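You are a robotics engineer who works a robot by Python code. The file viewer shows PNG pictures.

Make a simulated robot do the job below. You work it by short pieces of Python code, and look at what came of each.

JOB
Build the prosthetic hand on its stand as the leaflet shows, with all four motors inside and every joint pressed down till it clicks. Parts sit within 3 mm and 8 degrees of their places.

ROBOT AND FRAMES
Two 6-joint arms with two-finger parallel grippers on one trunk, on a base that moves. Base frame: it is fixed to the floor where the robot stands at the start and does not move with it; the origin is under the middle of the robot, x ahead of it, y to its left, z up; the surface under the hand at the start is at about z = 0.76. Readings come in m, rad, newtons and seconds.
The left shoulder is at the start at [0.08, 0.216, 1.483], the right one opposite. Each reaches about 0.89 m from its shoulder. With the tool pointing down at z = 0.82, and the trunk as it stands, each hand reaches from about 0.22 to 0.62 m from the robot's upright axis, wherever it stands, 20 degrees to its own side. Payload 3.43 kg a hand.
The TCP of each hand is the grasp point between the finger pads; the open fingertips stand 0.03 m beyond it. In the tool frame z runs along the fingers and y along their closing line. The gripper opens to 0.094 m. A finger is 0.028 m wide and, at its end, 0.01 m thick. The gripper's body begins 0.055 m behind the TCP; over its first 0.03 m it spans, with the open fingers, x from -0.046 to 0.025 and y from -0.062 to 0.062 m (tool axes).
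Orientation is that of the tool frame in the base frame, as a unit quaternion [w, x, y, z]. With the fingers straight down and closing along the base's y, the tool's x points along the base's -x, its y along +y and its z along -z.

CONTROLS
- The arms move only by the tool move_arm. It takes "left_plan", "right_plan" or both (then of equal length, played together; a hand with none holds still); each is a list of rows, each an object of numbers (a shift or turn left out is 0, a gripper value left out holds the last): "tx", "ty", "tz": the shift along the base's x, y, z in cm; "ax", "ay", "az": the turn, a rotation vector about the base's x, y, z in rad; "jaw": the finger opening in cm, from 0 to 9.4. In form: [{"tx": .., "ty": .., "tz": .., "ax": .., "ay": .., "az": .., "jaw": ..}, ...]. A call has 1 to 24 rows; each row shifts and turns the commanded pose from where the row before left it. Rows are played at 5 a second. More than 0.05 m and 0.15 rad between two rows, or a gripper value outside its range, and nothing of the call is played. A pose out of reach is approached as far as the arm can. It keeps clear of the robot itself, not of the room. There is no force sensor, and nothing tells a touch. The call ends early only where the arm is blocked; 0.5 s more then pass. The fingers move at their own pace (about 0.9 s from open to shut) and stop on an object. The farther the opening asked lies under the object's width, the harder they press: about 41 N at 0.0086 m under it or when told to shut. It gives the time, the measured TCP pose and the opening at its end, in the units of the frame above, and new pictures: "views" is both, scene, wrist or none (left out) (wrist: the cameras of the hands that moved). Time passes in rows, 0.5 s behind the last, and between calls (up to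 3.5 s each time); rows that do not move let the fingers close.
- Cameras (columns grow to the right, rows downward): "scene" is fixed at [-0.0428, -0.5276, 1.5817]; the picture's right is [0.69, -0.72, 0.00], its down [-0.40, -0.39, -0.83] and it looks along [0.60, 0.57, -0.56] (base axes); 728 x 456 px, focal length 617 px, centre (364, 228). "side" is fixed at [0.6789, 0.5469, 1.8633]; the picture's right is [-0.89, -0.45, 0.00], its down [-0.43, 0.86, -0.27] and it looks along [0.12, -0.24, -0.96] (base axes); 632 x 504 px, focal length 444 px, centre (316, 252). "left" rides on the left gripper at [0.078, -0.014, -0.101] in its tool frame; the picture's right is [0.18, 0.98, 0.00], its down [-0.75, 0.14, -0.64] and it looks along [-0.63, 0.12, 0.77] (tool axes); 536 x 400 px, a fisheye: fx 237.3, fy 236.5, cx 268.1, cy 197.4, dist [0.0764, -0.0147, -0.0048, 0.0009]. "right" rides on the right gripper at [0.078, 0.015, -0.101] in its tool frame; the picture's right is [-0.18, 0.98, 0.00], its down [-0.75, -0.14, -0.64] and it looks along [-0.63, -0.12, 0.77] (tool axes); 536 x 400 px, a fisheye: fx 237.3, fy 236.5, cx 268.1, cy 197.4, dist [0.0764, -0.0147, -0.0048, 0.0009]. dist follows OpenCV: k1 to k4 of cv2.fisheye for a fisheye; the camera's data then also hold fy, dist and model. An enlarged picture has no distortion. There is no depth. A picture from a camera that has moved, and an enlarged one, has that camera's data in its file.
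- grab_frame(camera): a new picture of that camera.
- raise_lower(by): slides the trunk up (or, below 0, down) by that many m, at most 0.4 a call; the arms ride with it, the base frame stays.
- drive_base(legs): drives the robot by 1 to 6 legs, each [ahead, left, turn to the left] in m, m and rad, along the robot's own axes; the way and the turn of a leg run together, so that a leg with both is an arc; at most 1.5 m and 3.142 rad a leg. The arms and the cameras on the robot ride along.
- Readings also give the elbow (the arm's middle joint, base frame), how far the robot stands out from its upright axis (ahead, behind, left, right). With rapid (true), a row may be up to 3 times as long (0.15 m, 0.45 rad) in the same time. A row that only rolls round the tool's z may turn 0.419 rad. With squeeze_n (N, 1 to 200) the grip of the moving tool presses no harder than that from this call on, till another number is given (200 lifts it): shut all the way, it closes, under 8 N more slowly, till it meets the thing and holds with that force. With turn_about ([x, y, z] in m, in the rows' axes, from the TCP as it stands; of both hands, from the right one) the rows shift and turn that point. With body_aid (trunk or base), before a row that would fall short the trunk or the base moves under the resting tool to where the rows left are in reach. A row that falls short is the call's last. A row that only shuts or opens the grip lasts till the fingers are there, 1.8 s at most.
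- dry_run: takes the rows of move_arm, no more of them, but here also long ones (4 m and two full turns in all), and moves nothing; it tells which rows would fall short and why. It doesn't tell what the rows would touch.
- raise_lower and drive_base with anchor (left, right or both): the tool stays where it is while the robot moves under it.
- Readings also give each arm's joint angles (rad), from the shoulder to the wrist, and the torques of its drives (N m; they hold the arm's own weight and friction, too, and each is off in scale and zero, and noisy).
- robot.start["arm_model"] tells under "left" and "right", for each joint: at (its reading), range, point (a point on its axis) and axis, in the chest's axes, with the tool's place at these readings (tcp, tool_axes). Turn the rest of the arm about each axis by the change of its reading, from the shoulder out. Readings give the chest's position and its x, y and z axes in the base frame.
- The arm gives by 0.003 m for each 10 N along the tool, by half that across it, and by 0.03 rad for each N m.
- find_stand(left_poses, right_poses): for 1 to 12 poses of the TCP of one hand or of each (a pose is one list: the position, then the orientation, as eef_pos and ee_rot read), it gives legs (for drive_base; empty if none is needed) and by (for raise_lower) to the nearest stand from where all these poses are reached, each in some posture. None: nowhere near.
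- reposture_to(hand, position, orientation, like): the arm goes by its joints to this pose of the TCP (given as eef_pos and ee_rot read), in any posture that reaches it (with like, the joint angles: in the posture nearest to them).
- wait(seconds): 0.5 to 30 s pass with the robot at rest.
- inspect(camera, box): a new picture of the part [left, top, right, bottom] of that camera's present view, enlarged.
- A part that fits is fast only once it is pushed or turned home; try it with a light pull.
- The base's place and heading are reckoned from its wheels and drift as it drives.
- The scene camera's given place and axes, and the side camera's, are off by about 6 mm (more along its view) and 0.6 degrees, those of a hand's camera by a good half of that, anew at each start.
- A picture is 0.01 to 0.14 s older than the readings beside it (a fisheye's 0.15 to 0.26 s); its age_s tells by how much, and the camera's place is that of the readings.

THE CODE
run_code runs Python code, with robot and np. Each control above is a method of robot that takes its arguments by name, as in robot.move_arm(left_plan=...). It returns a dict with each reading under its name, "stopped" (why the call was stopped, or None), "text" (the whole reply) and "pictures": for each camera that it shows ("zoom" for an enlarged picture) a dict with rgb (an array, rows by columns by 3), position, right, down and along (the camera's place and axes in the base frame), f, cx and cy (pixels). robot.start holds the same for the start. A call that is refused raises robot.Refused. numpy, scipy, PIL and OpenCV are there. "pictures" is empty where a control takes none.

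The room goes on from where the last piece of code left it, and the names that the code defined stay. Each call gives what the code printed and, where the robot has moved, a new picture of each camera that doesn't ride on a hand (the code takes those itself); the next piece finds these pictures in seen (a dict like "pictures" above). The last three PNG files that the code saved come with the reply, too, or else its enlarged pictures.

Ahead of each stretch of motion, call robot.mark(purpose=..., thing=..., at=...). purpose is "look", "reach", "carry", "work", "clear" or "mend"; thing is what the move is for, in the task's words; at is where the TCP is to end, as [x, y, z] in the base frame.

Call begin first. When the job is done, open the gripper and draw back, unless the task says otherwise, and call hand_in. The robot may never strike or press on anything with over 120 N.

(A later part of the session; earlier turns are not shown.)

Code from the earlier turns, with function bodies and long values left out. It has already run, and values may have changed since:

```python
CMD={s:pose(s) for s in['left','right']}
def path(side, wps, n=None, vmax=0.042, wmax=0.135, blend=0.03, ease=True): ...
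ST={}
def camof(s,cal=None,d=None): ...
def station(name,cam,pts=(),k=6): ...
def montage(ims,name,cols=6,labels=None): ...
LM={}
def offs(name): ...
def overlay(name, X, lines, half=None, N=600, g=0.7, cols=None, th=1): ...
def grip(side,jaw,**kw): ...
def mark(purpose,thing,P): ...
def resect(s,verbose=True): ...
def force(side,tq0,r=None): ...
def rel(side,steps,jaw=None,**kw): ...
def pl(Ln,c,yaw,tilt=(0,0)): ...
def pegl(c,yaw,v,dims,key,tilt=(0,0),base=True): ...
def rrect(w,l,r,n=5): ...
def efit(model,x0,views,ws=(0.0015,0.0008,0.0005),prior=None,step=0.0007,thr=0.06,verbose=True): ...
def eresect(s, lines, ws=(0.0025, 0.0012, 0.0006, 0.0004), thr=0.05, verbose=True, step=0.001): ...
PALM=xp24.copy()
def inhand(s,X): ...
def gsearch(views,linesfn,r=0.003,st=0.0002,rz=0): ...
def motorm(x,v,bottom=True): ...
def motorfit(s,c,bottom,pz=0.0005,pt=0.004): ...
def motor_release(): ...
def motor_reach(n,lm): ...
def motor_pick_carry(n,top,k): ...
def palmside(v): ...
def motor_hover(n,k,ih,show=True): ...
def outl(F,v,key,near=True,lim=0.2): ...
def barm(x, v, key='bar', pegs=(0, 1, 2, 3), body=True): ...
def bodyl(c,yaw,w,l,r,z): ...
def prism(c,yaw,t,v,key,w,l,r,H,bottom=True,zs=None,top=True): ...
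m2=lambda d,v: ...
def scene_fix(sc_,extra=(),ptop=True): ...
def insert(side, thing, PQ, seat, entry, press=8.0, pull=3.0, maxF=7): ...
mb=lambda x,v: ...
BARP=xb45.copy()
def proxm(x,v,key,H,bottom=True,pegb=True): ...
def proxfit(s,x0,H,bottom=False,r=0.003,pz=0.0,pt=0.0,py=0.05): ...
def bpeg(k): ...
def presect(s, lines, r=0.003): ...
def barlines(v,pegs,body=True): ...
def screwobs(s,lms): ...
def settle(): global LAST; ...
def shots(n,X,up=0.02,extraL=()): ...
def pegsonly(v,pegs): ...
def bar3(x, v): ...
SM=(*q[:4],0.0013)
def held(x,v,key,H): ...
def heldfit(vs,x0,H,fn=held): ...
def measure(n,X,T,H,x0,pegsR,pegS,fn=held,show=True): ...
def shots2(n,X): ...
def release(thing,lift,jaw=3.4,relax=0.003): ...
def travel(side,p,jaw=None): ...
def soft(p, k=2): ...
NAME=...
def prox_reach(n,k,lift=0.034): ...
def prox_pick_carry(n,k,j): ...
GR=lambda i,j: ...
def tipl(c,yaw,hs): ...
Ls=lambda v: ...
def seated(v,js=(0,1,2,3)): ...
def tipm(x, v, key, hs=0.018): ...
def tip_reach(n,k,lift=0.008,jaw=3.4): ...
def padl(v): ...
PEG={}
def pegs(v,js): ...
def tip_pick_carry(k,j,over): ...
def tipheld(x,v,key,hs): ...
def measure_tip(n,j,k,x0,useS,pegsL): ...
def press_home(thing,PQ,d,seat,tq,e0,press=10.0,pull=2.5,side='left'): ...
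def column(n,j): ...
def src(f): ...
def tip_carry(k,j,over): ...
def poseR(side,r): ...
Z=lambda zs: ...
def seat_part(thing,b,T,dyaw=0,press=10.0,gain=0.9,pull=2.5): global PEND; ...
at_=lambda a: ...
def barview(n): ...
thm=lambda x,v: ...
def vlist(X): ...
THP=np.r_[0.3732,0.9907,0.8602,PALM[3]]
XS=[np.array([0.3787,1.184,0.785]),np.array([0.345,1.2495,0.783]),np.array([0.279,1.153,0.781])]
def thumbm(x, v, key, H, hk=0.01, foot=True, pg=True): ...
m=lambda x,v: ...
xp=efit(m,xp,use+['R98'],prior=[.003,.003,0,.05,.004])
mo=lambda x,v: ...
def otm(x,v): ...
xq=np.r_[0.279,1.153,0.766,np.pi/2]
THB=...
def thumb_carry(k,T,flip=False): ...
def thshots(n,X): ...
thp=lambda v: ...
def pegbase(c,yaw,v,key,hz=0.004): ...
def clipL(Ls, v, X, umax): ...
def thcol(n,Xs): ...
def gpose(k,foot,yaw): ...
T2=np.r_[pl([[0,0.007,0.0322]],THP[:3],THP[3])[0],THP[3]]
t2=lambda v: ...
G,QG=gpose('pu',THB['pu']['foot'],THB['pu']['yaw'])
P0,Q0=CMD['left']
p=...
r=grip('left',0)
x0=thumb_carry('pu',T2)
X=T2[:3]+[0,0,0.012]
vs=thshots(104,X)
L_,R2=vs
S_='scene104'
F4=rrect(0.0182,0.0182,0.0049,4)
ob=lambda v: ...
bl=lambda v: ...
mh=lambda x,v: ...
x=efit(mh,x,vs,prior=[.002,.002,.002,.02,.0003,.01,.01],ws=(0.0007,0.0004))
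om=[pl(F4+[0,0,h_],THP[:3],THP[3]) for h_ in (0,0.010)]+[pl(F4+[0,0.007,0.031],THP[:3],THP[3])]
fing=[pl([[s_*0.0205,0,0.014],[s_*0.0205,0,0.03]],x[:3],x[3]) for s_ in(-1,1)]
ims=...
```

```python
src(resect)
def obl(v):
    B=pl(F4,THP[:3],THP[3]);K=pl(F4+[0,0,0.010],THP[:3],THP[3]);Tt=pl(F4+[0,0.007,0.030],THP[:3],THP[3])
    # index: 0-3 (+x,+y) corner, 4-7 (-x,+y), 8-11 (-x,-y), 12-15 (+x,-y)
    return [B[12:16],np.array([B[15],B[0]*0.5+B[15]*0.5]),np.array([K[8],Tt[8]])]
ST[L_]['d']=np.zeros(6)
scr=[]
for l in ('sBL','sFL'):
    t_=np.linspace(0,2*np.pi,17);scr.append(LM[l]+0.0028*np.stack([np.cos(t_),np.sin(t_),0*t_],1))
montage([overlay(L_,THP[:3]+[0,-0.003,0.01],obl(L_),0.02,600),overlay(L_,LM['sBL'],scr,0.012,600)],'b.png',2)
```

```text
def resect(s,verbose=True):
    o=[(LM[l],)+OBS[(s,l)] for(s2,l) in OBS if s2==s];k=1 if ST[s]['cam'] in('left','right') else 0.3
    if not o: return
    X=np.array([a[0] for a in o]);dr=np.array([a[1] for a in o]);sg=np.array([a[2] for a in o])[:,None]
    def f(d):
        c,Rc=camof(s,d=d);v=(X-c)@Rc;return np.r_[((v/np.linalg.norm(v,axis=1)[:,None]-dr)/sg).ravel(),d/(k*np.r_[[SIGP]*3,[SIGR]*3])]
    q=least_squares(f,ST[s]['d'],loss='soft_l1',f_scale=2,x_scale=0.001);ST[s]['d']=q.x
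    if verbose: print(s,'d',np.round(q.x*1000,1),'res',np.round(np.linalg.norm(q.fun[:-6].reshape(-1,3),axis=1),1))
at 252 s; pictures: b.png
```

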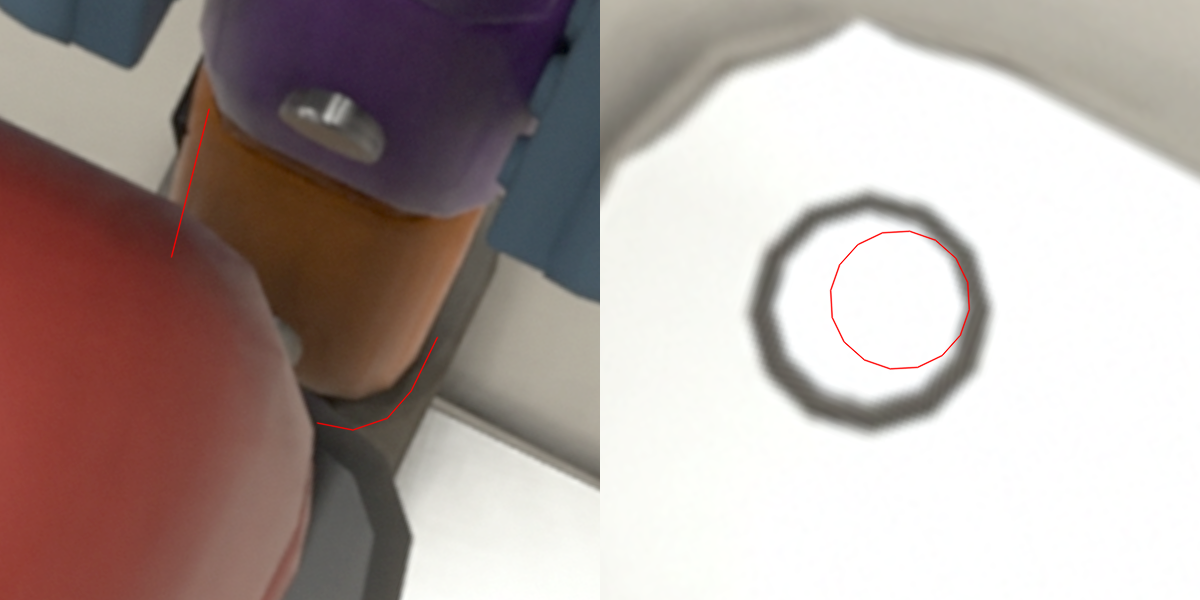

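```python
scr=[LM['sBL']+0.0048*np.stack([np.cos(t_),np.sin(t_),0*t_],1)]
c_,_=camof(L_);a_=THP[:3]-c_;a_/=np.linalg.norm(a_);ex=np.cross(a_,[0,0,1.]);ex/=np.linalg.norm(ex);ey=np.cross(a_,ex)
ST[L_]['d']=np.r_[ex*0.0010+ey*0.0016,0,0,0]
eresect(L_,obl(L_)+scr,ws=(0.0008,0.0005))
x=x0.copy();x[:3]+=gsearch(vs,lambda v:mh(x,v),r=0.003,rz=0.003)
x=efit(mh,x,vs,prior=[.002,.002,.002,.02,.0003,.01,.01],ws=(0.0007,0.0004));print(x,round(np.degrees(x[3]),2),'foot-peg',np.round((x[:3]-T2[:3])*1000,1))
fing=[pl([[s_*0.0205,0,0.014],[s_*0.0205,0,0.03]],x[:3],x[3]) for s_ in(-1,1)]
ims=[overlay(L_,X-[0,0.008,0.005],obl(L_)+mh(x,L_),0.025,560,cols=[(0,255,0)]*3+[(255,0,0)]*40),overlay(R2,X,t2(R2)+mh(x,R2),0.025,560),overlay(S_,X+[0,0,0.012],fing+prism(PEG[3][:3],PEG[3][3],(0,0),S_,'bcol',0.0182,0.0182,0.0049,0.030),0.028,560)]
montage(ims,'b.png',3);offs(L_)
```

```text
L104 d [ 1.2 -0.5 -0.5 -0.9  0.1 -0.3] 62 49
search [1.2 1.2 0.3] 106.7 next 101.2
{'L104': (111, 90), 'R104': (49, 42)}
[ 0.3743  0.999   0.9051  0.047   0.0042 -0.     -0.0043] 2.69 foot-peg [ 1.4  1.3 12.7]
L104 fit [ 1.4  2.   0.2 -1.9  0.5 -0.8] cam [ 0.2  2.6  0.8 -1.   0.5 -0.5] meas [ 2.1  1.3  1.1  0.6  0.1 -3.4]
at 252 s; pictures: b.png
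```

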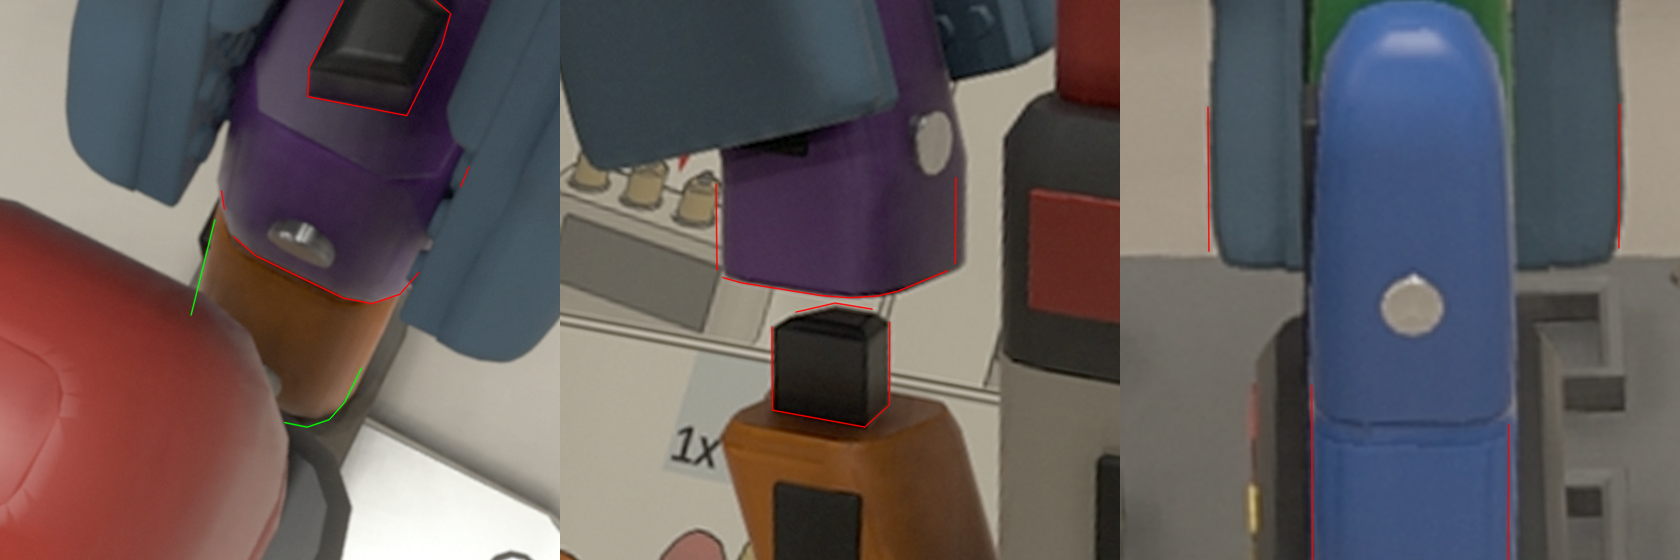

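```python
b=T2[:3]+[0.0013,0.0006,0.0127]
ok=seat_part(NAME['pu'],b,T2[:3],press=7.0,gain=0.9,pull=2.2);print(ok)
montage(thcol(105,[T2[:3],THP[:3]]),'a.png',3)
```

```text
t 253.4 n 3 stopped None chest z 1.497 {"left joints allow a turn about the tool's z of": [4.712, -1.222]}
  left cmd [0.3711 1.0068 0.9388] meas-cmd mm [-0.8  3.   1.3] rot mrad [-1.9 -1.1 -3.2] open 0.0176 tq [-1.24, 12.23, -1.76, 8.52, 0.32, 0.16, -0.2]
entered: F [-0.1  0.7  1.1] give 0.2
t 254.4 n 5 stopped None chest z 1.4978 {"left joints allow a turn about the tool's z of": [4.712, -1.222]}
  left cmd [0.3712 1.0059 0.9278] meas-cmd mm [-0.2  3.   7. ] rot mrad [-0.7 -3.6 -2.9] open 0.0176 tq [-2.54, 6.07, -2.09, 2.88, 0.77, 0.29, -0.21]
pressed: F [-0.9  6.8 18.4] give 5.9 -> rests at descent 13.8 of 12.7
t 255.3 n 4 stopped None chest z 1.498 {"left joints allow a turn about the tool's z of": [4.712, -1.222]}
  left cmd [0.3711 1.0068 0.9365] meas-cmd mm [ 0.7  2.1 -1. ] rot mrad [ 4.5 -0.5  0.5] open 0.0176 tq [-1.58, 14.05, -2.0, 9.78, 1.34, 0.12, -0.24]
pulled: F [ 0.4  3.3 -3.8] give -2.0
True
at 255 s; pictures: scene, side, a.png
```

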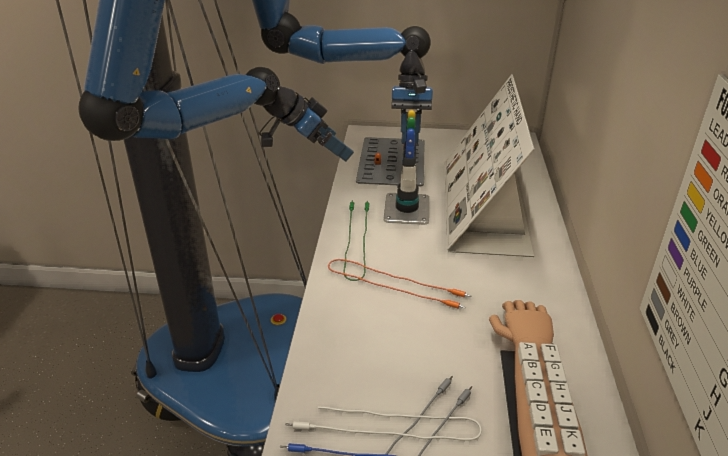

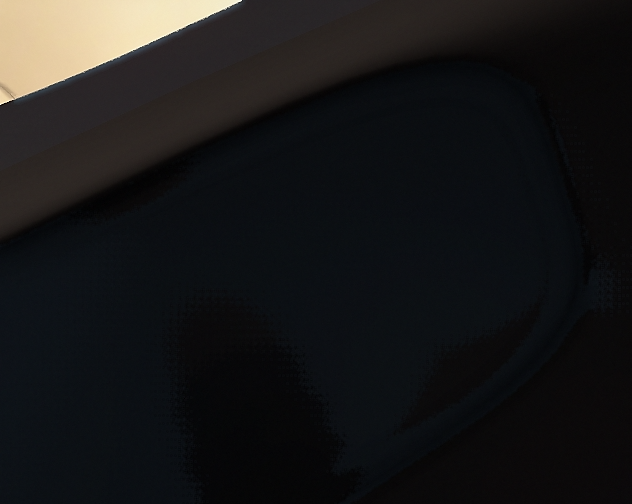

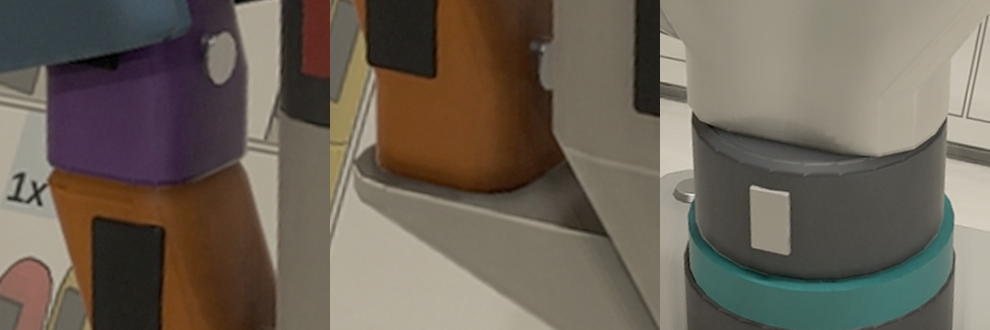

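```python
rel('left',[(0,0.7,1.4),(0,0,0),(0,0,0)]);print(force('left',PEND['tq']))
montage(thcol(106,[T2[:3],THP[:3]]),'a.png',3)
```

```text
t 256.0 n 3 stopped None chest z 1.4962 {"left joints allow a turn about the tool's z of": [4.712, -1.222]}
  left cmd [0.3711 1.0075 0.9379] meas-cmd mm [ 0.8  1.4 -2.4] rot mrad [3.2 2.  0.1] open 0.0176 tq [-1.07, 16.82, -2.06, 11.01, 1.24, 0.28, -0.3]
[-0.7  1.9 -7.8]
at 256 s; pictures: scene, side, a.png
```

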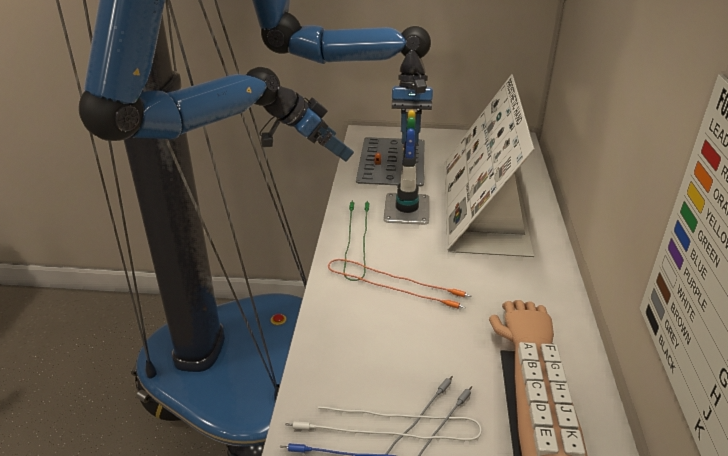

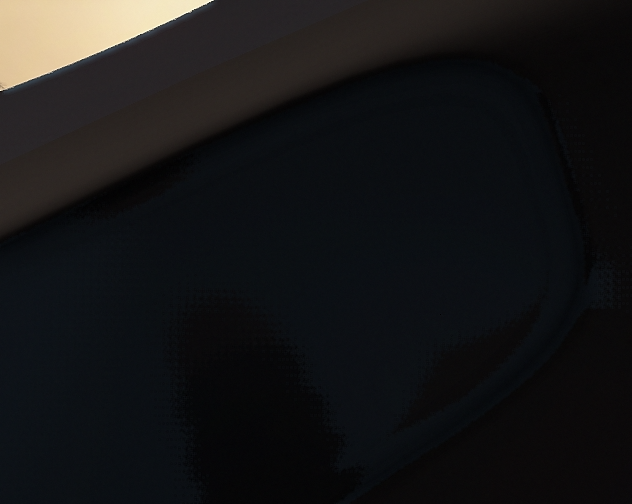

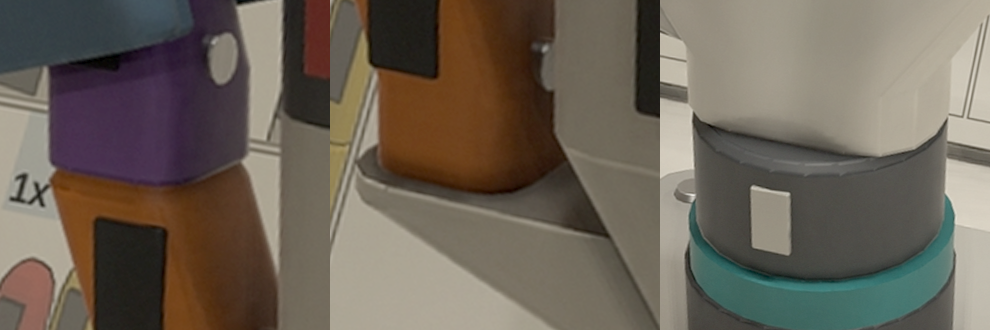

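```python
release(NAME['pu'],0.0,jaw=3.4,relax=0.003)
station('R107','right',[XS[2],XS[1]*0+LM['sFL']],k=6)
def otm2(x,v):
    Ls=thumbm(np.r_[x[:4],0],v,'ot2',0.03,hk=0.008,pg=False)
    return Ls
useq=['L80','L57','R98']
xq2=efit(otm2,xq,useq,prior=[.002,.002,0,.15]);print(xq2,np.degrees(xq2[3]))
def padm(x,a=0.0045,z0=0.0098,z1=0.0185,d=0.0103): return [pl([[-d,-a,z0],[-d,a,z0],[-d,a,z1],[-d,-a,z1],[-d,-a,z0]],x[:3],x[3])]
def pinm(x,s_,z=0.009,r=0.0028,d=0.0098): return [pl(np.stack([r*np.cos(t_),s_*d+0*t_,z+r*np.sin(t_)],1),x[:3],x[3])]
montage([overlay(s,XS[2],otm2(xq2,s)+padm(xq2)+pinm(xq2,1)+pinm(xq2,-1),0.022,400) for s in useq+['R107','L35']],'a.png',3)
```

```text
t 256.8 n 1 stopped None chest z 1.4977 {"left joints allow a turn about the tool's z of": [4.712, -1.222]}
  left cmd [0.3711 1.0075 0.9349] meas-cmd mm [1.2 1.2 1.2] rot mrad [ 1.8 -2.4 -3. ] open 0.0336 tq [-0.7, 12.08, -1.65, 7.97, 0.38, 0.16, -0.25]
{'L80': (62, 62), 'L57': (61, 34), 'R98': (58, 49)}
[0.2812 1.152  0.766  1.636 ] 93.73759479880012
at 257 s; pictures: scene, side, a.png
```

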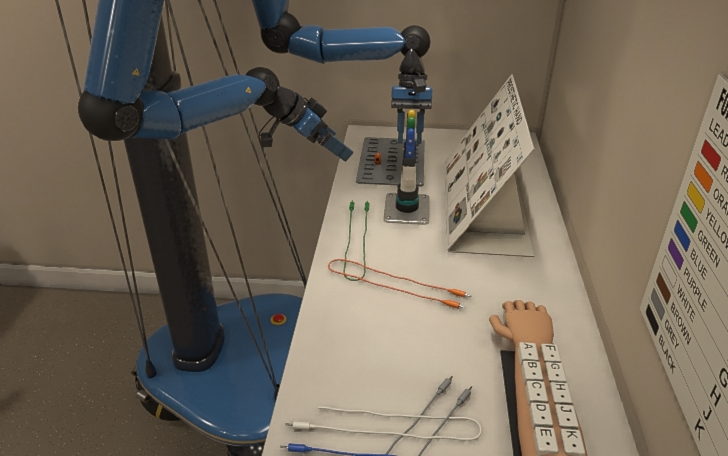

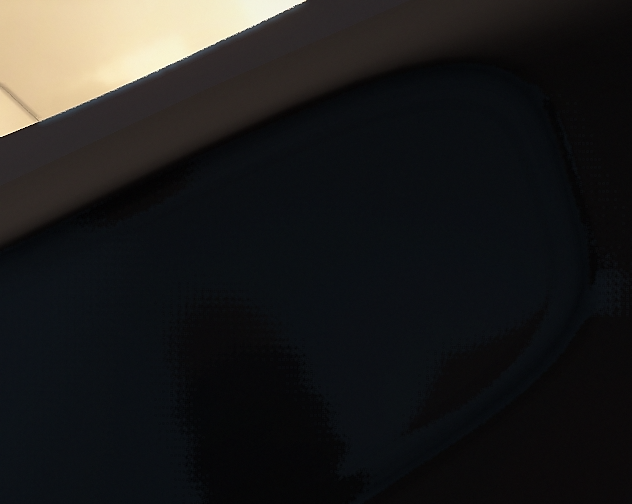

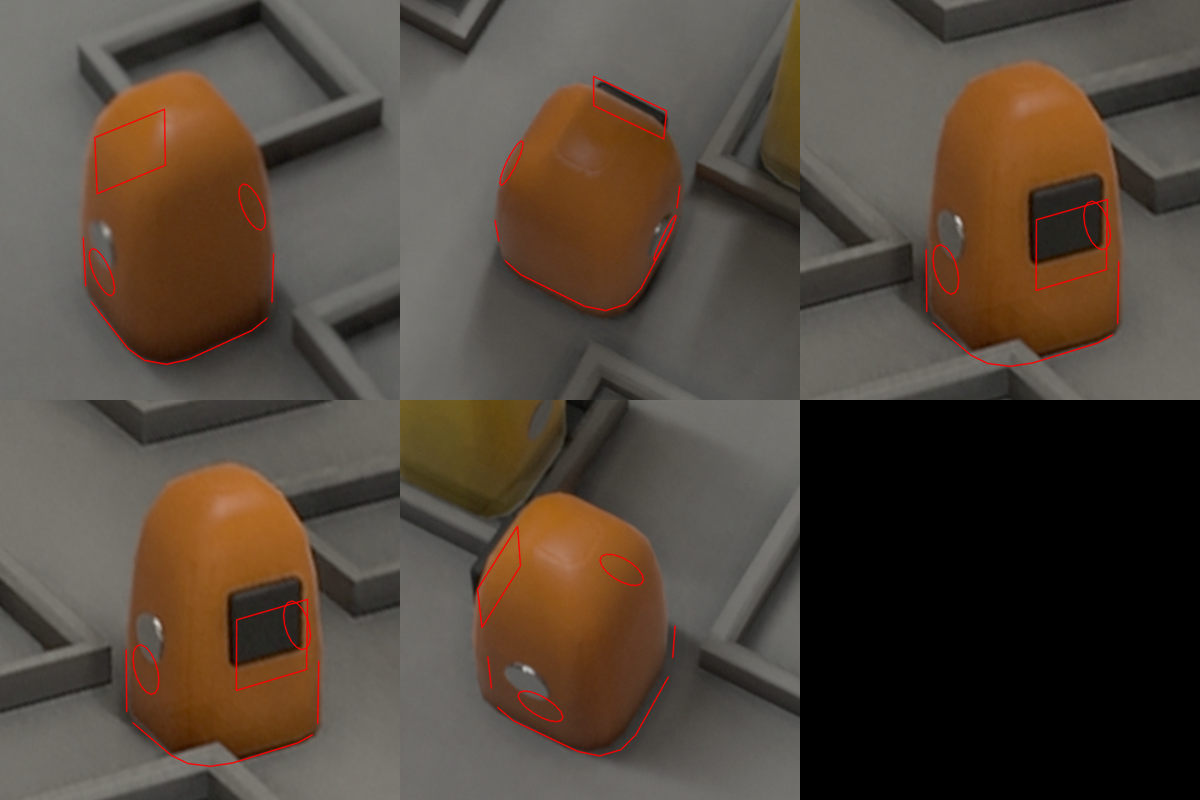

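```python
THB['oT'].update(foot=np.array([0.2812,1.152,0.766]),yaw=np.radians(91),tilt=10,g=np.array([0,0.0005,0.0112]))
OFT=np.array([0.0006,0.0008,-0.0005])
G,QG=gpose('oT',THB['oT']['foot'],THB['oT']['yaw']);mark('reach',NAME['oT'],G)
P0,Q0=CMD['left']
p=soft(path('left',[(P0+[-0.001,0.050,0.008],None),([G[0]+0.002,G[1]-0.004,0.862],QG),(G+[0,0,0.022],None),(G,None)],blend=0.015),1)
print(len(p))
travel('left',p,3.4)
T3=np.r_[pl([[0,0.004,0.0262]],T2[:3],T2[3])[0],T2[3]]
t3=lambda v:pegl(T3[:3],T3[3],v,SM,'t3a')
station('L108','left',[XS[2]],k=4.5);station('R108','right',[XS[2]+[0,0.0,0.005],T3[:3],T2[:3],PALM[:3]-[0,-0.04,0.01],bpeg(2)],k=6)
presect('R108',barlines('R108',()))
montage([overlay('L108',XS[2],otm2(xq2,'L108'),0.03,500),overlay('R108',XS[2]+[0,0.0,0.002],[],0.035,500),overlay('R108',T3[:3]-[0,0,0.016],t3('R108'),0.035,500)],'a.png',3)
```

```text
19
t 260.7 n 19 stopped None chest z 1.4976 {"left joints allow a turn about the tool's z of": [2.793, -3.142]}
  left cmd [0.275  1.1511 0.8067] meas-cmd mm [0.5 0.1 0.7] rot mrad [0.2 2.5 2.9] open 0.0336 tq [-0.46, 5.77, -1.76, 7.75, -0.05, 0.19, -0.23]
R108 d [ 0.2 -1.1 -0.4  0.5  0.5 -1.9] 110 110
at 261 s; pictures: scene, side, a.png
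```

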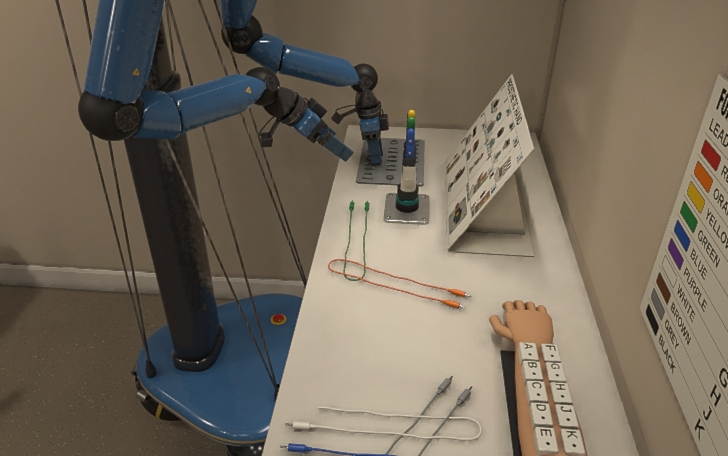

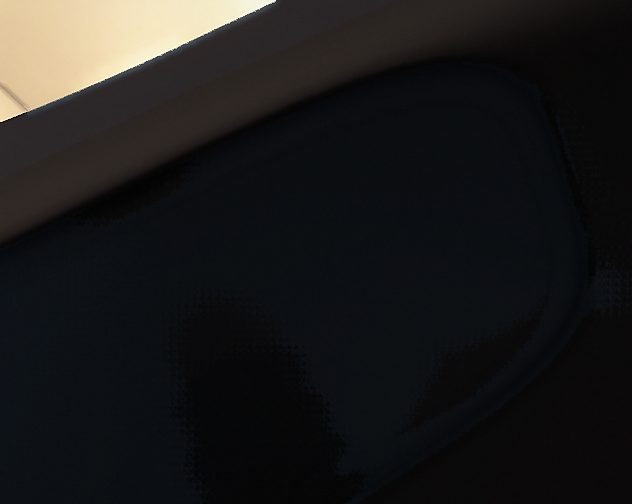

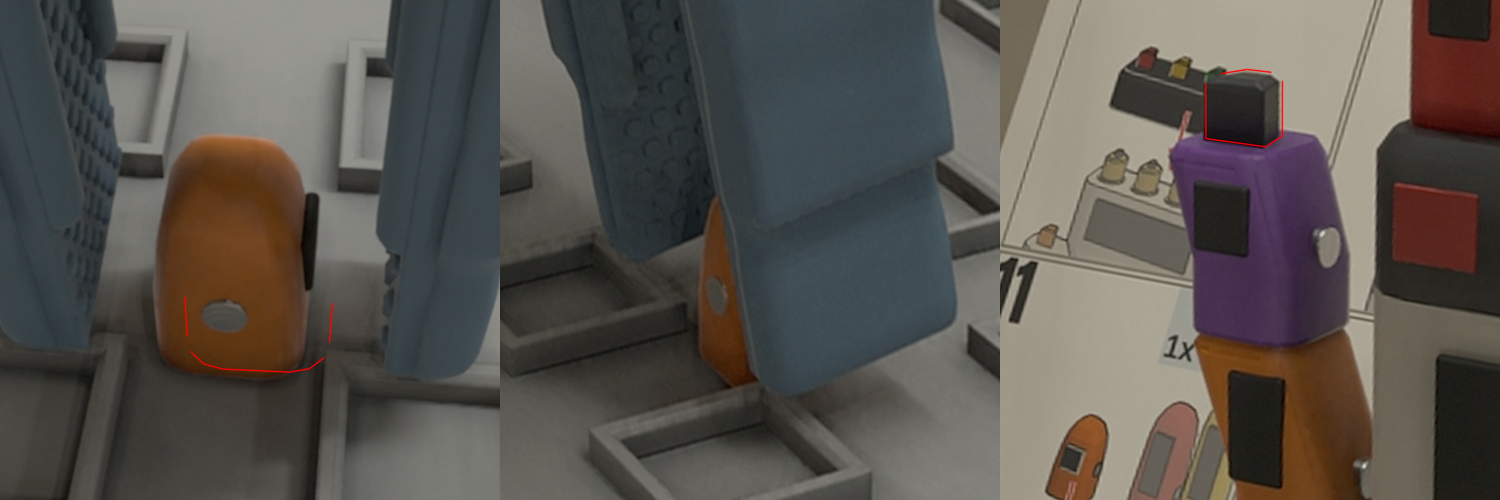

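```python
r=grip('left',0);assert 0.014<r['left_opening']<0.022
x0=thumb_carry('oT',T3)
X=T3[:3]+[0,0,0.012];vs=thshots(109,X);L_,R2=vs;S_='scene109';station(S_,'scene',[X+[0,0,0.01]]);station(R2,'right',[bpeg(2)])
presect(R2,pegbase(T3[:3],T3[3],R2,'t3b',0.007)+barlines(R2,()),r=0.002)
mh=lambda x,v:thumbm(x,v,'oth',0.03,pg=False,hk=0.007)
montage([overlay(s,X-[0,0,0.004],pegbase(T3[:3],T3[3],s,'t3b')+mh(x0,s)+outl(pl(F4,T2[:3],T2[3]),s,'puf',True,0.3),0.035,520) for s in vs+[S_]],'b.png',3)
```

```text
t 261.5 n 1 stopped None chest z 1.4976 {"left joints allow a turn about the tool's z of": [2.793, -3.142]}
  left cmd [0.275  1.1511 0.8067] meas-cmd mm [-0.9  0.8 -0.2] rot mrad [0.2 2.5 2.9] open 0.0171 tq [-0.98, 5.97, -2.08, 7.55, -0.06, 0.25, -0.24]
t 265.4 n 19 stopped None chest z 1.4976 {"left joints allow a turn about the tool's z of": [1.571, -4.363]}
  left cmd [0.3719 1.0068 0.9718] meas-cmd mm [-0.7  0.3  0.6] rot mrad [-1.1  0.3  1.7] open 0.0171 tq [-0.39, 12.4, -2.03, 8.48, 0.09, 0.15, -0.17]
R109 d [ 0.3 -0.9 -0.4  0.9  0.5 -2. ] 141 139
at 265 s; pictures: scene, side, b.png
```

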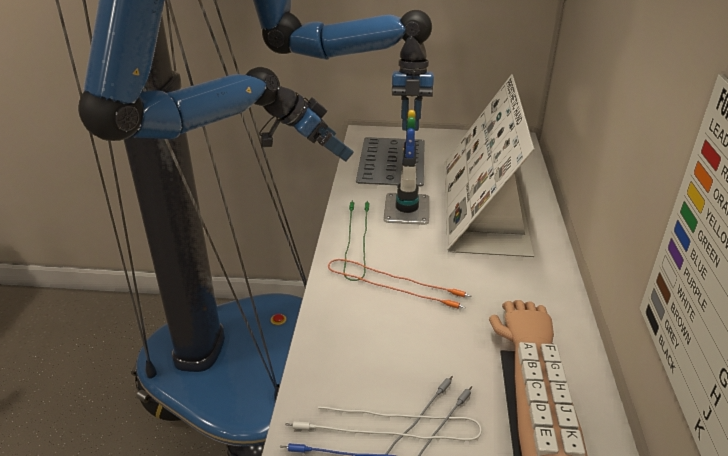

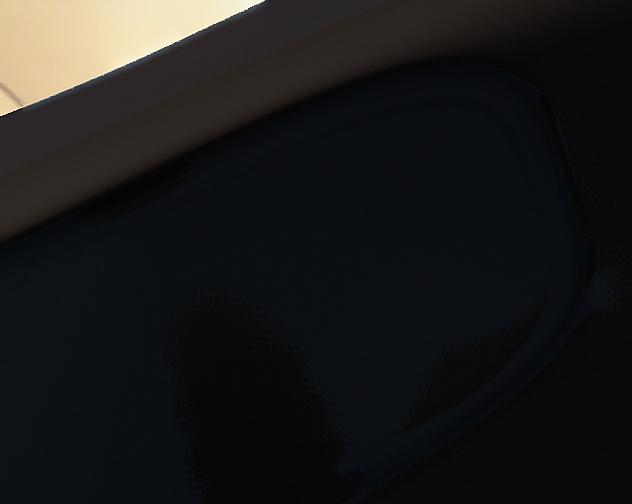

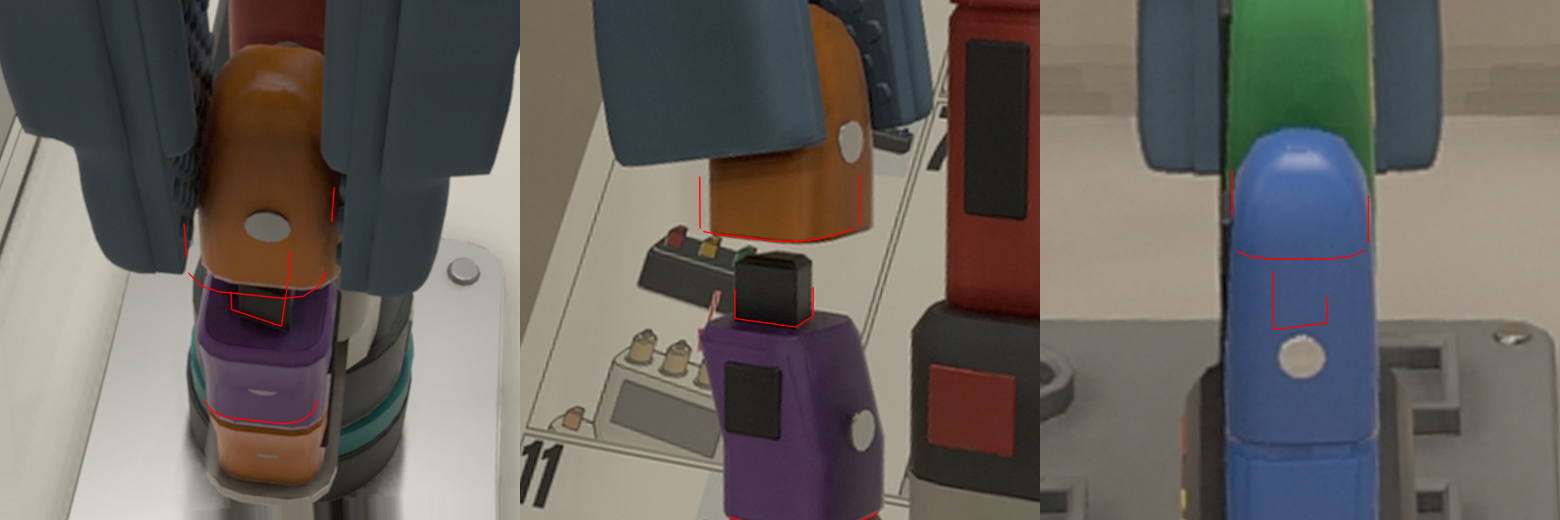

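```python
LL=pegbase(T3[:3],T3[3],L_,'t3c',0.003)+outl(pl(F4,T2[:3],T2[3]),L_,'puf',True,0.3)+outl(pl(F4,THP[:3],THP[3]),L_,'orf',True,0.3)
presect(L_,LL,r=0.002)
x=x0.copy();x[:3]+=gsearch(vs,lambda v:mh(x,v),r=0.003,rz=0.003)
x=efit(mh,x,vs,prior=[.002,.002,.002,.02,0,.01,.01],ws=(0.0007,0.0004));print(x,round(np.degrees(x[3]),2),'foot-peg',np.round((x[:3]-T3[:3])*1000,1))
presect(S_,barlines(S_,())+prism(PEG[3][:3],PEG[3][3],(0,0),S_,'bcol',0.0182,0.0182,0.0049,0.030),r=0.002)
fing=[pl([[s_*0.0205,0,0.014],[s_*0.0205,0,0.03]],x[:3],x[3]) for s_ in(-1,1)]
ims=[overlay(L_,X-[0,0,0.008],LL+mh(x,L_),0.025,560),overlay(R2,X,t3(R2)+mh(x,R2),0.025,560),overlay(S_,X+[0,0,0.005],fing+prism(PEG[3][:3],PEG[3][3],(0,0),S_,'bcol',0.0182,0.0182,0.0049,0.030),0.028,560)]
montage(ims,'b.png',3);offs(L_)
```

```text
L109 d [ 1.  -0.6  0.4 -0.4 -0.7  0.4] 63 57
search [-0.4 -2.4 -0. ] 81.6 next 73.9
{'L109': (52, 48), 'R109': (60, 60)}
[ 0.3723  0.9993  0.9311  0.0472  0.     -0.0006 -0.004 ] 2.71 foot-peg [-0.4 -2.4 12.5]
scene109 d [ 0.1 -0.  -0.  -0.3 -0.3 -0.6] 105 98
L109 fit [-0.2 -0.3  0.8 -3.1  1.7  4.8] cam [-1.3  0.4  0.3 -2.6  2.3  4.4] meas [-0.7  0.3  0.6 -1.1  0.3  1.7]
at 265 s; pictures: b.png
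```

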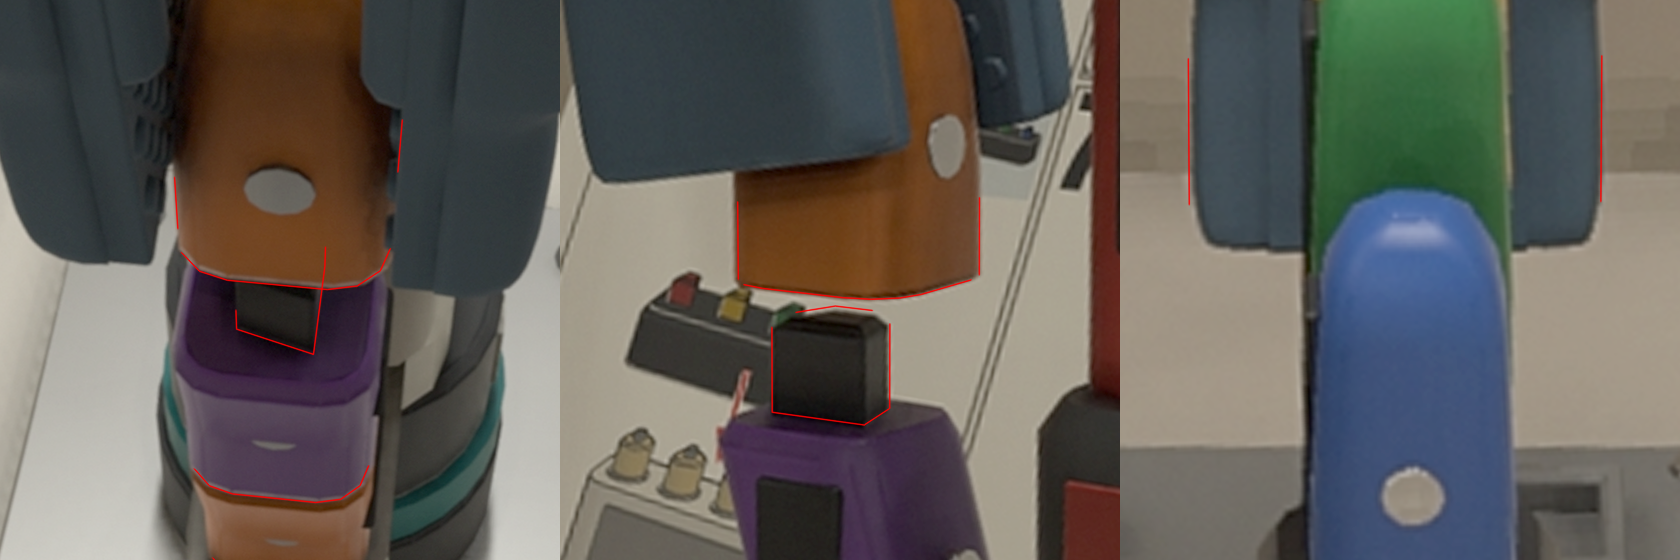

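```python
ok=seat_part(NAME['oT'],x[:3],T3[:3],press=7.0,gain=0.95,pull=3.0);print(ok)
montage(thcol(110,[T3[:3],T2[:3],THP[:3]]),'a.png',4)
```

```text
t 266.4 n 3 stopped None chest z 1.4986 {"left joints allow a turn about the tool's z of": [1.571, -4.363]}
  left cmd [0.3723 1.0091 0.9632] meas-cmd mm [0.3 1.6 3.5] rot mrad [-4.2 -2.9  2. ] open 0.0171 tq [-0.27, 9.69, -2.15, 5.35, -0.13, 0.1, -0.21]
entered: F [-0.3  0.2  8.9] give 2.8
STUCK at the entry
False
at 266 s; pictures: scene, side, a.png
```

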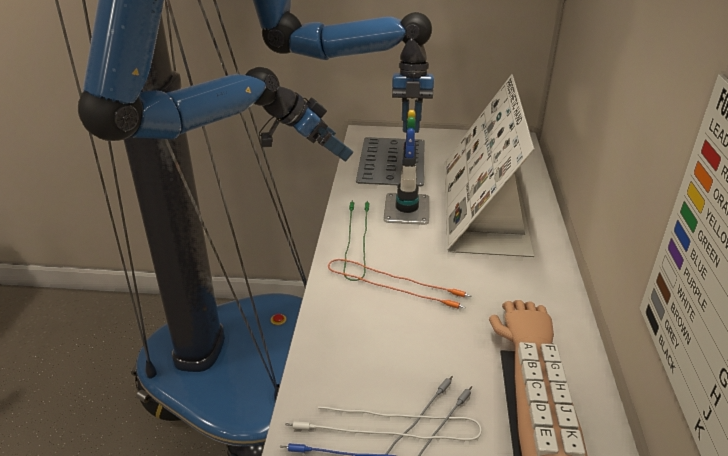

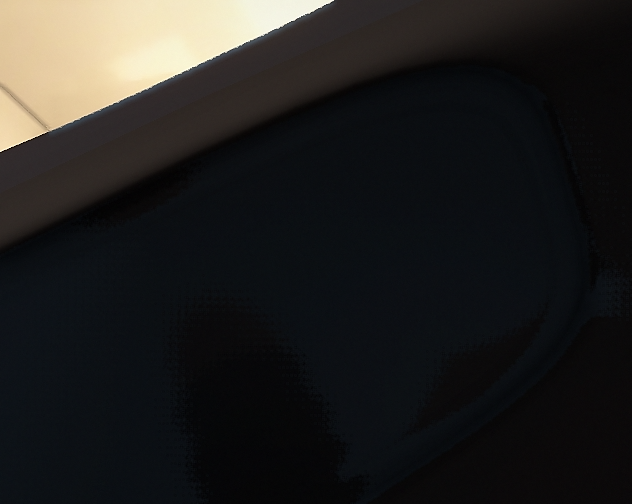

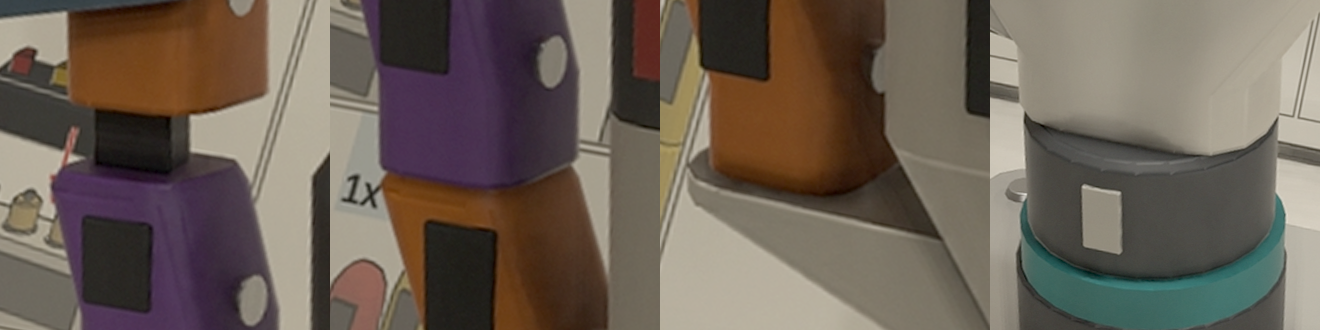

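```python
def meas_oT(n,dz):
    X=T3[:3]+[0,0,dz];vs=thshots(n,X);L_,R2=vs;station(R2,'right',[bpeg(2)])
    presect(R2,barlines(R2,())+outl(pl(F4,T2[:3],T2[3]),R2,'puf',True,0.3),r=0.002)
    LL=outl(pl(F4,T2[:3],T2[3]),L_,'puf',True,0.3)+outl(pl(F4,THP[:3],THP[3]),L_,'orf',True,0.3)
    presect(L_,LL,r=0.002)
    x=np.r_[X,T3[3],0,0,0];x[:3]+=gsearch(vs,lambda v:mh(x,v),r=0.003,rz=0.003)
    x=efit(mh,x,vs,prior=[.002,.002,.002,.03,0,.03,.03],ws=(0.0007,0.0004));print(x,round(np.degrees(x[3]),2),'foot-peg',np.round((x[:3]-T3[:3])*1000,1))
    montage([overlay(L_,X-[0,0,0.004],LL+mh(x,L_),0.025,700),overlay(R2,X,t3(R2)+mh(x,R2)+outl(pl(F4,T2[:3],T2[3]),R2,'puf',True,0.3),0.035,700)],'b.png',2);offs(L_)
    return x
x2=meas_oT(111,0.007)
```

```text
R111 d [-0.1 -1.3 -0.5  2.4  0.7 -2.5] 138 138
L111 d [-0.  -1.6  0.9 -1.8 -0.1 -0.1] 29 22
search [ 1.2 -1.2 -0. ] 70.7 next 67.4
{'L111': (41, 33), 'R111': (60, 58)}
[ 0.374   1.0003  0.9256  0.0318  0.     -0.0142  0.0072] 1.82 foot-peg [ 1.3 -1.4  7. ]
L111 fit [-0.  -0.7  3.6 -4.  -3.3  1.7] cam [-0.   1.   2.5 -2.2 -3.2  1.8] meas [ 0.3  1.6  3.5 -4.2 -2.9  2. ]
at 266 s; pictures: b.png
```

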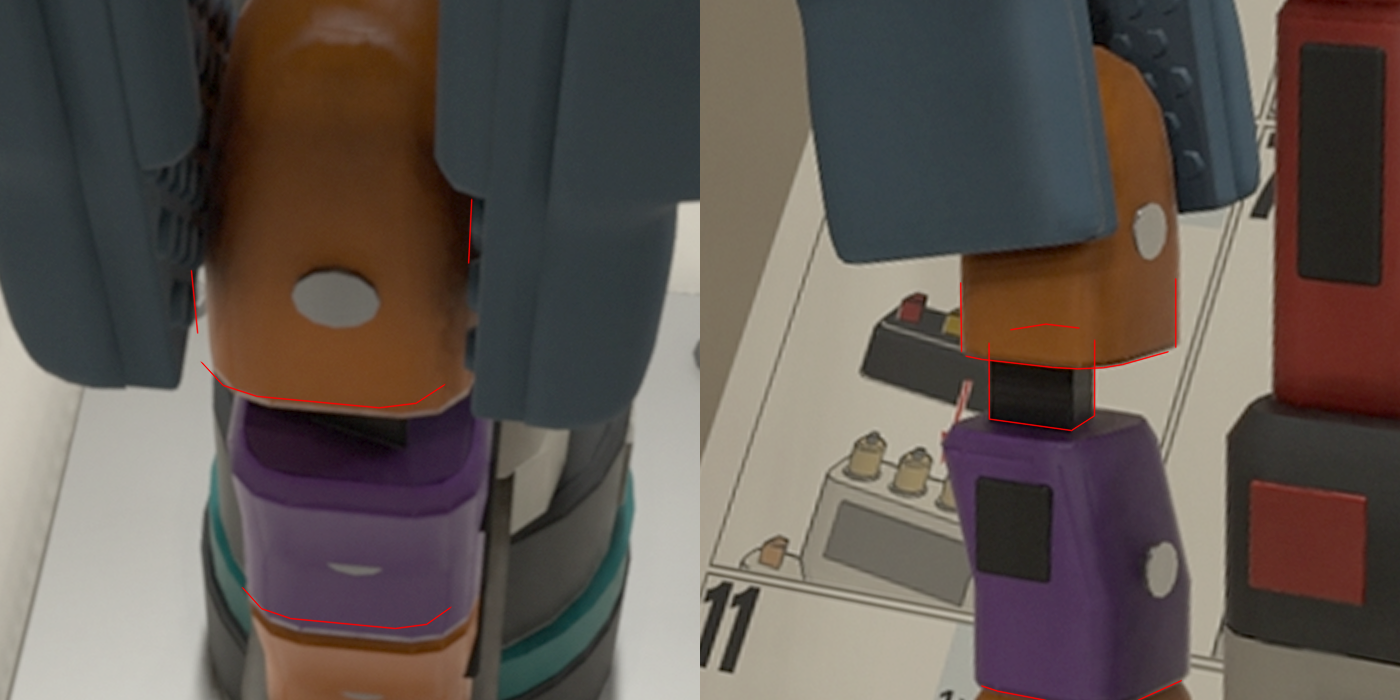

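```python
mark('mend',NAME['oT'],CMD['left'][0]+[-0.0015,0.0015,-0.004])
rel('left',[(-1.5,1.5,2.0),(0,0,-0.5),(0,0,-2.0),(0,0,0)]);print(force('left',PEND['tq']))
x2=meas_oT(112,0.0045)
```

```text
t 267.2 n 4 stopped None chest z 1.4982 {"left joints allow a turn about the tool's z of": [1.571, -4.363]}
  left cmd [0.3708 1.0106 0.9627] meas-cmd mm [-0.1 -0.1  2.4] rot mrad [-2.3 -3.5  2. ] open 0.0171 tq [-0.89, 9.17, -2.23, 5.6, 0.13, -0.1, -0.26]
[1.  1.3 7.9]
R112 d [-0.1 -1.4 -0.5  2.5  0.8 -2.7] 138 138
L112 d [ 1.5 -1.5  1.1 -1.5 -1.4  0.7] 46 41
search [-0.2  0.   1.2] 77.5 next 72.4
{'L112': (46, 42), 'R112': (60, 60)}
[ 0.3725  1.0018  0.9244  0.0417  0.      0.0079 -0.0062] 2.39 foot-peg [-0.3  0.1  5.8]
L112 fit [ 0.7 -1.5  3.4 -3.4 -5.2  3.4] cam [-1.   0.1  2.1 -2.  -3.9  2.7] meas [-0.1 -0.1  2.4 -2.3 -3.5  2. ]
at 267 s; pictures: scene, side, b.png
```

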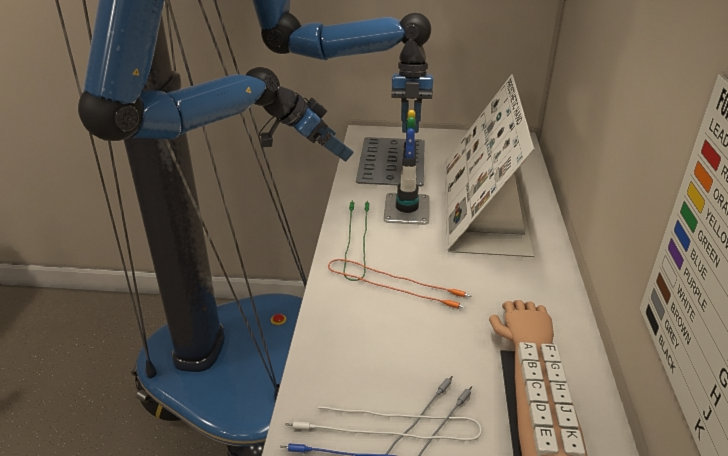

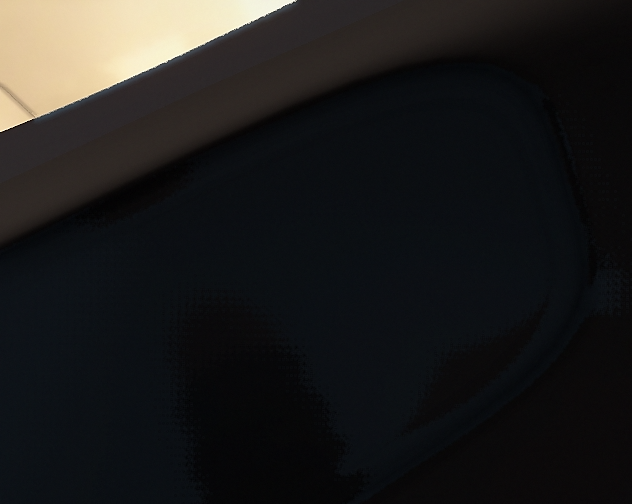

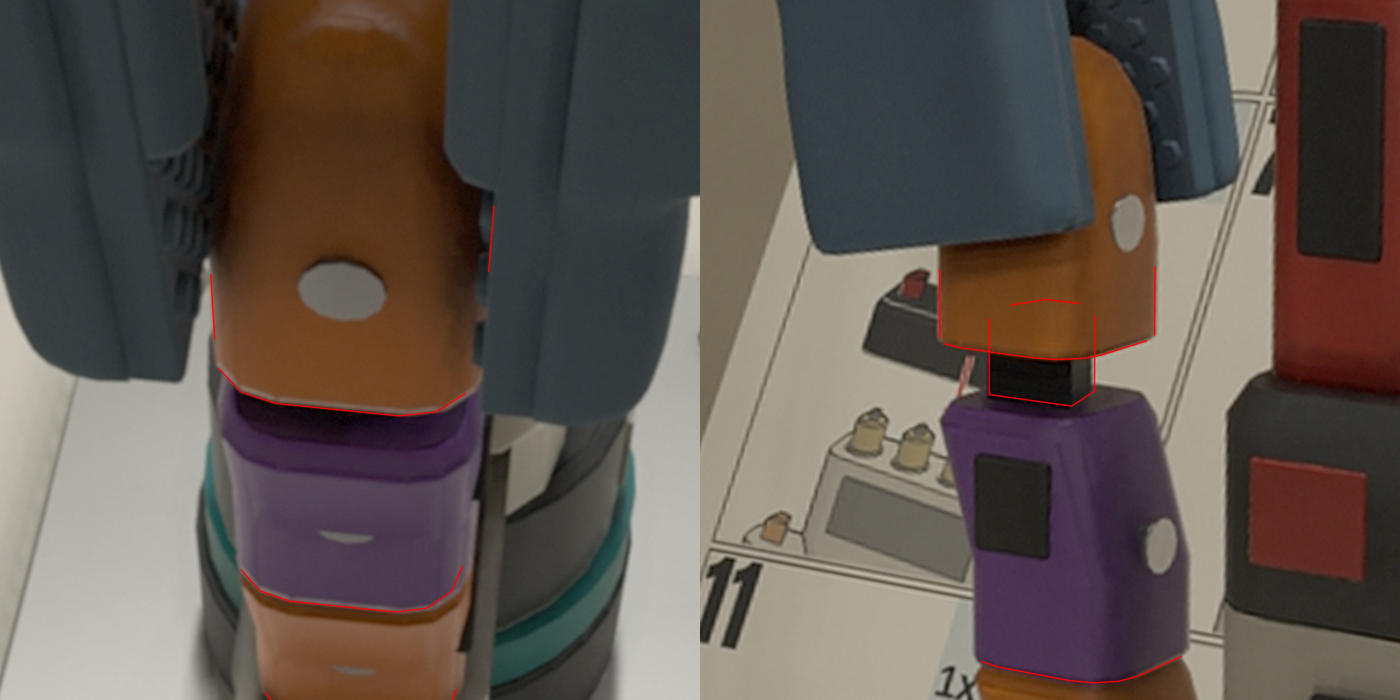

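```python
P,Q=CMD['left'];d0=(PEND['z0']-P[2])*1000
PQ=(np.array([P[0]+0.0002,P[1]+0.0002,PEND['z0']]),Q)
ok=press_home(NAME['oT'],PQ,d0,PEND['seat'],PEND['tq'],PEND['e0'],press=7,pull=3.0);print(ok)
montage(thcol(113,[T3[:3],T2[:3],THP[:3]]),'a.png',4)
```

```text
t 268.4 n 5 stopped None chest z 1.4974 {"left joints allow a turn about the tool's z of": [1.571, -4.363]}
  left cmd [0.371  1.0102 0.9522] meas-cmd mm [1.1 0.7 7. ] rot mrad [-5.5 -6.8  0.4] open 0.0171 tq [-1.58, 4.87, -2.09, 2.26, -0.26, -0.12, -0.18]
pressed: F [ 0.8  2.  18.7] give 6.3 -> rests at descent 13.2 of 12.5
t 269.2 n 4 stopped None chest z 1.4971 {"left joints allow a turn about the tool's z of": [1.571, -4.363]}
  left cmd [0.371  1.0108 0.9619] meas-cmd mm [-0.2 -0.4 -1.3] rot mrad [-2.9  0.9  1.7] open 0.0171 tq [-0.14, 12.33, -1.88, 10.07, -0.06, -0.39, -0.22]
pulled: F [ 2.9 -1.8 -5.6] give -1.9
True
at 269 s; pictures: scene, side, a.png
```

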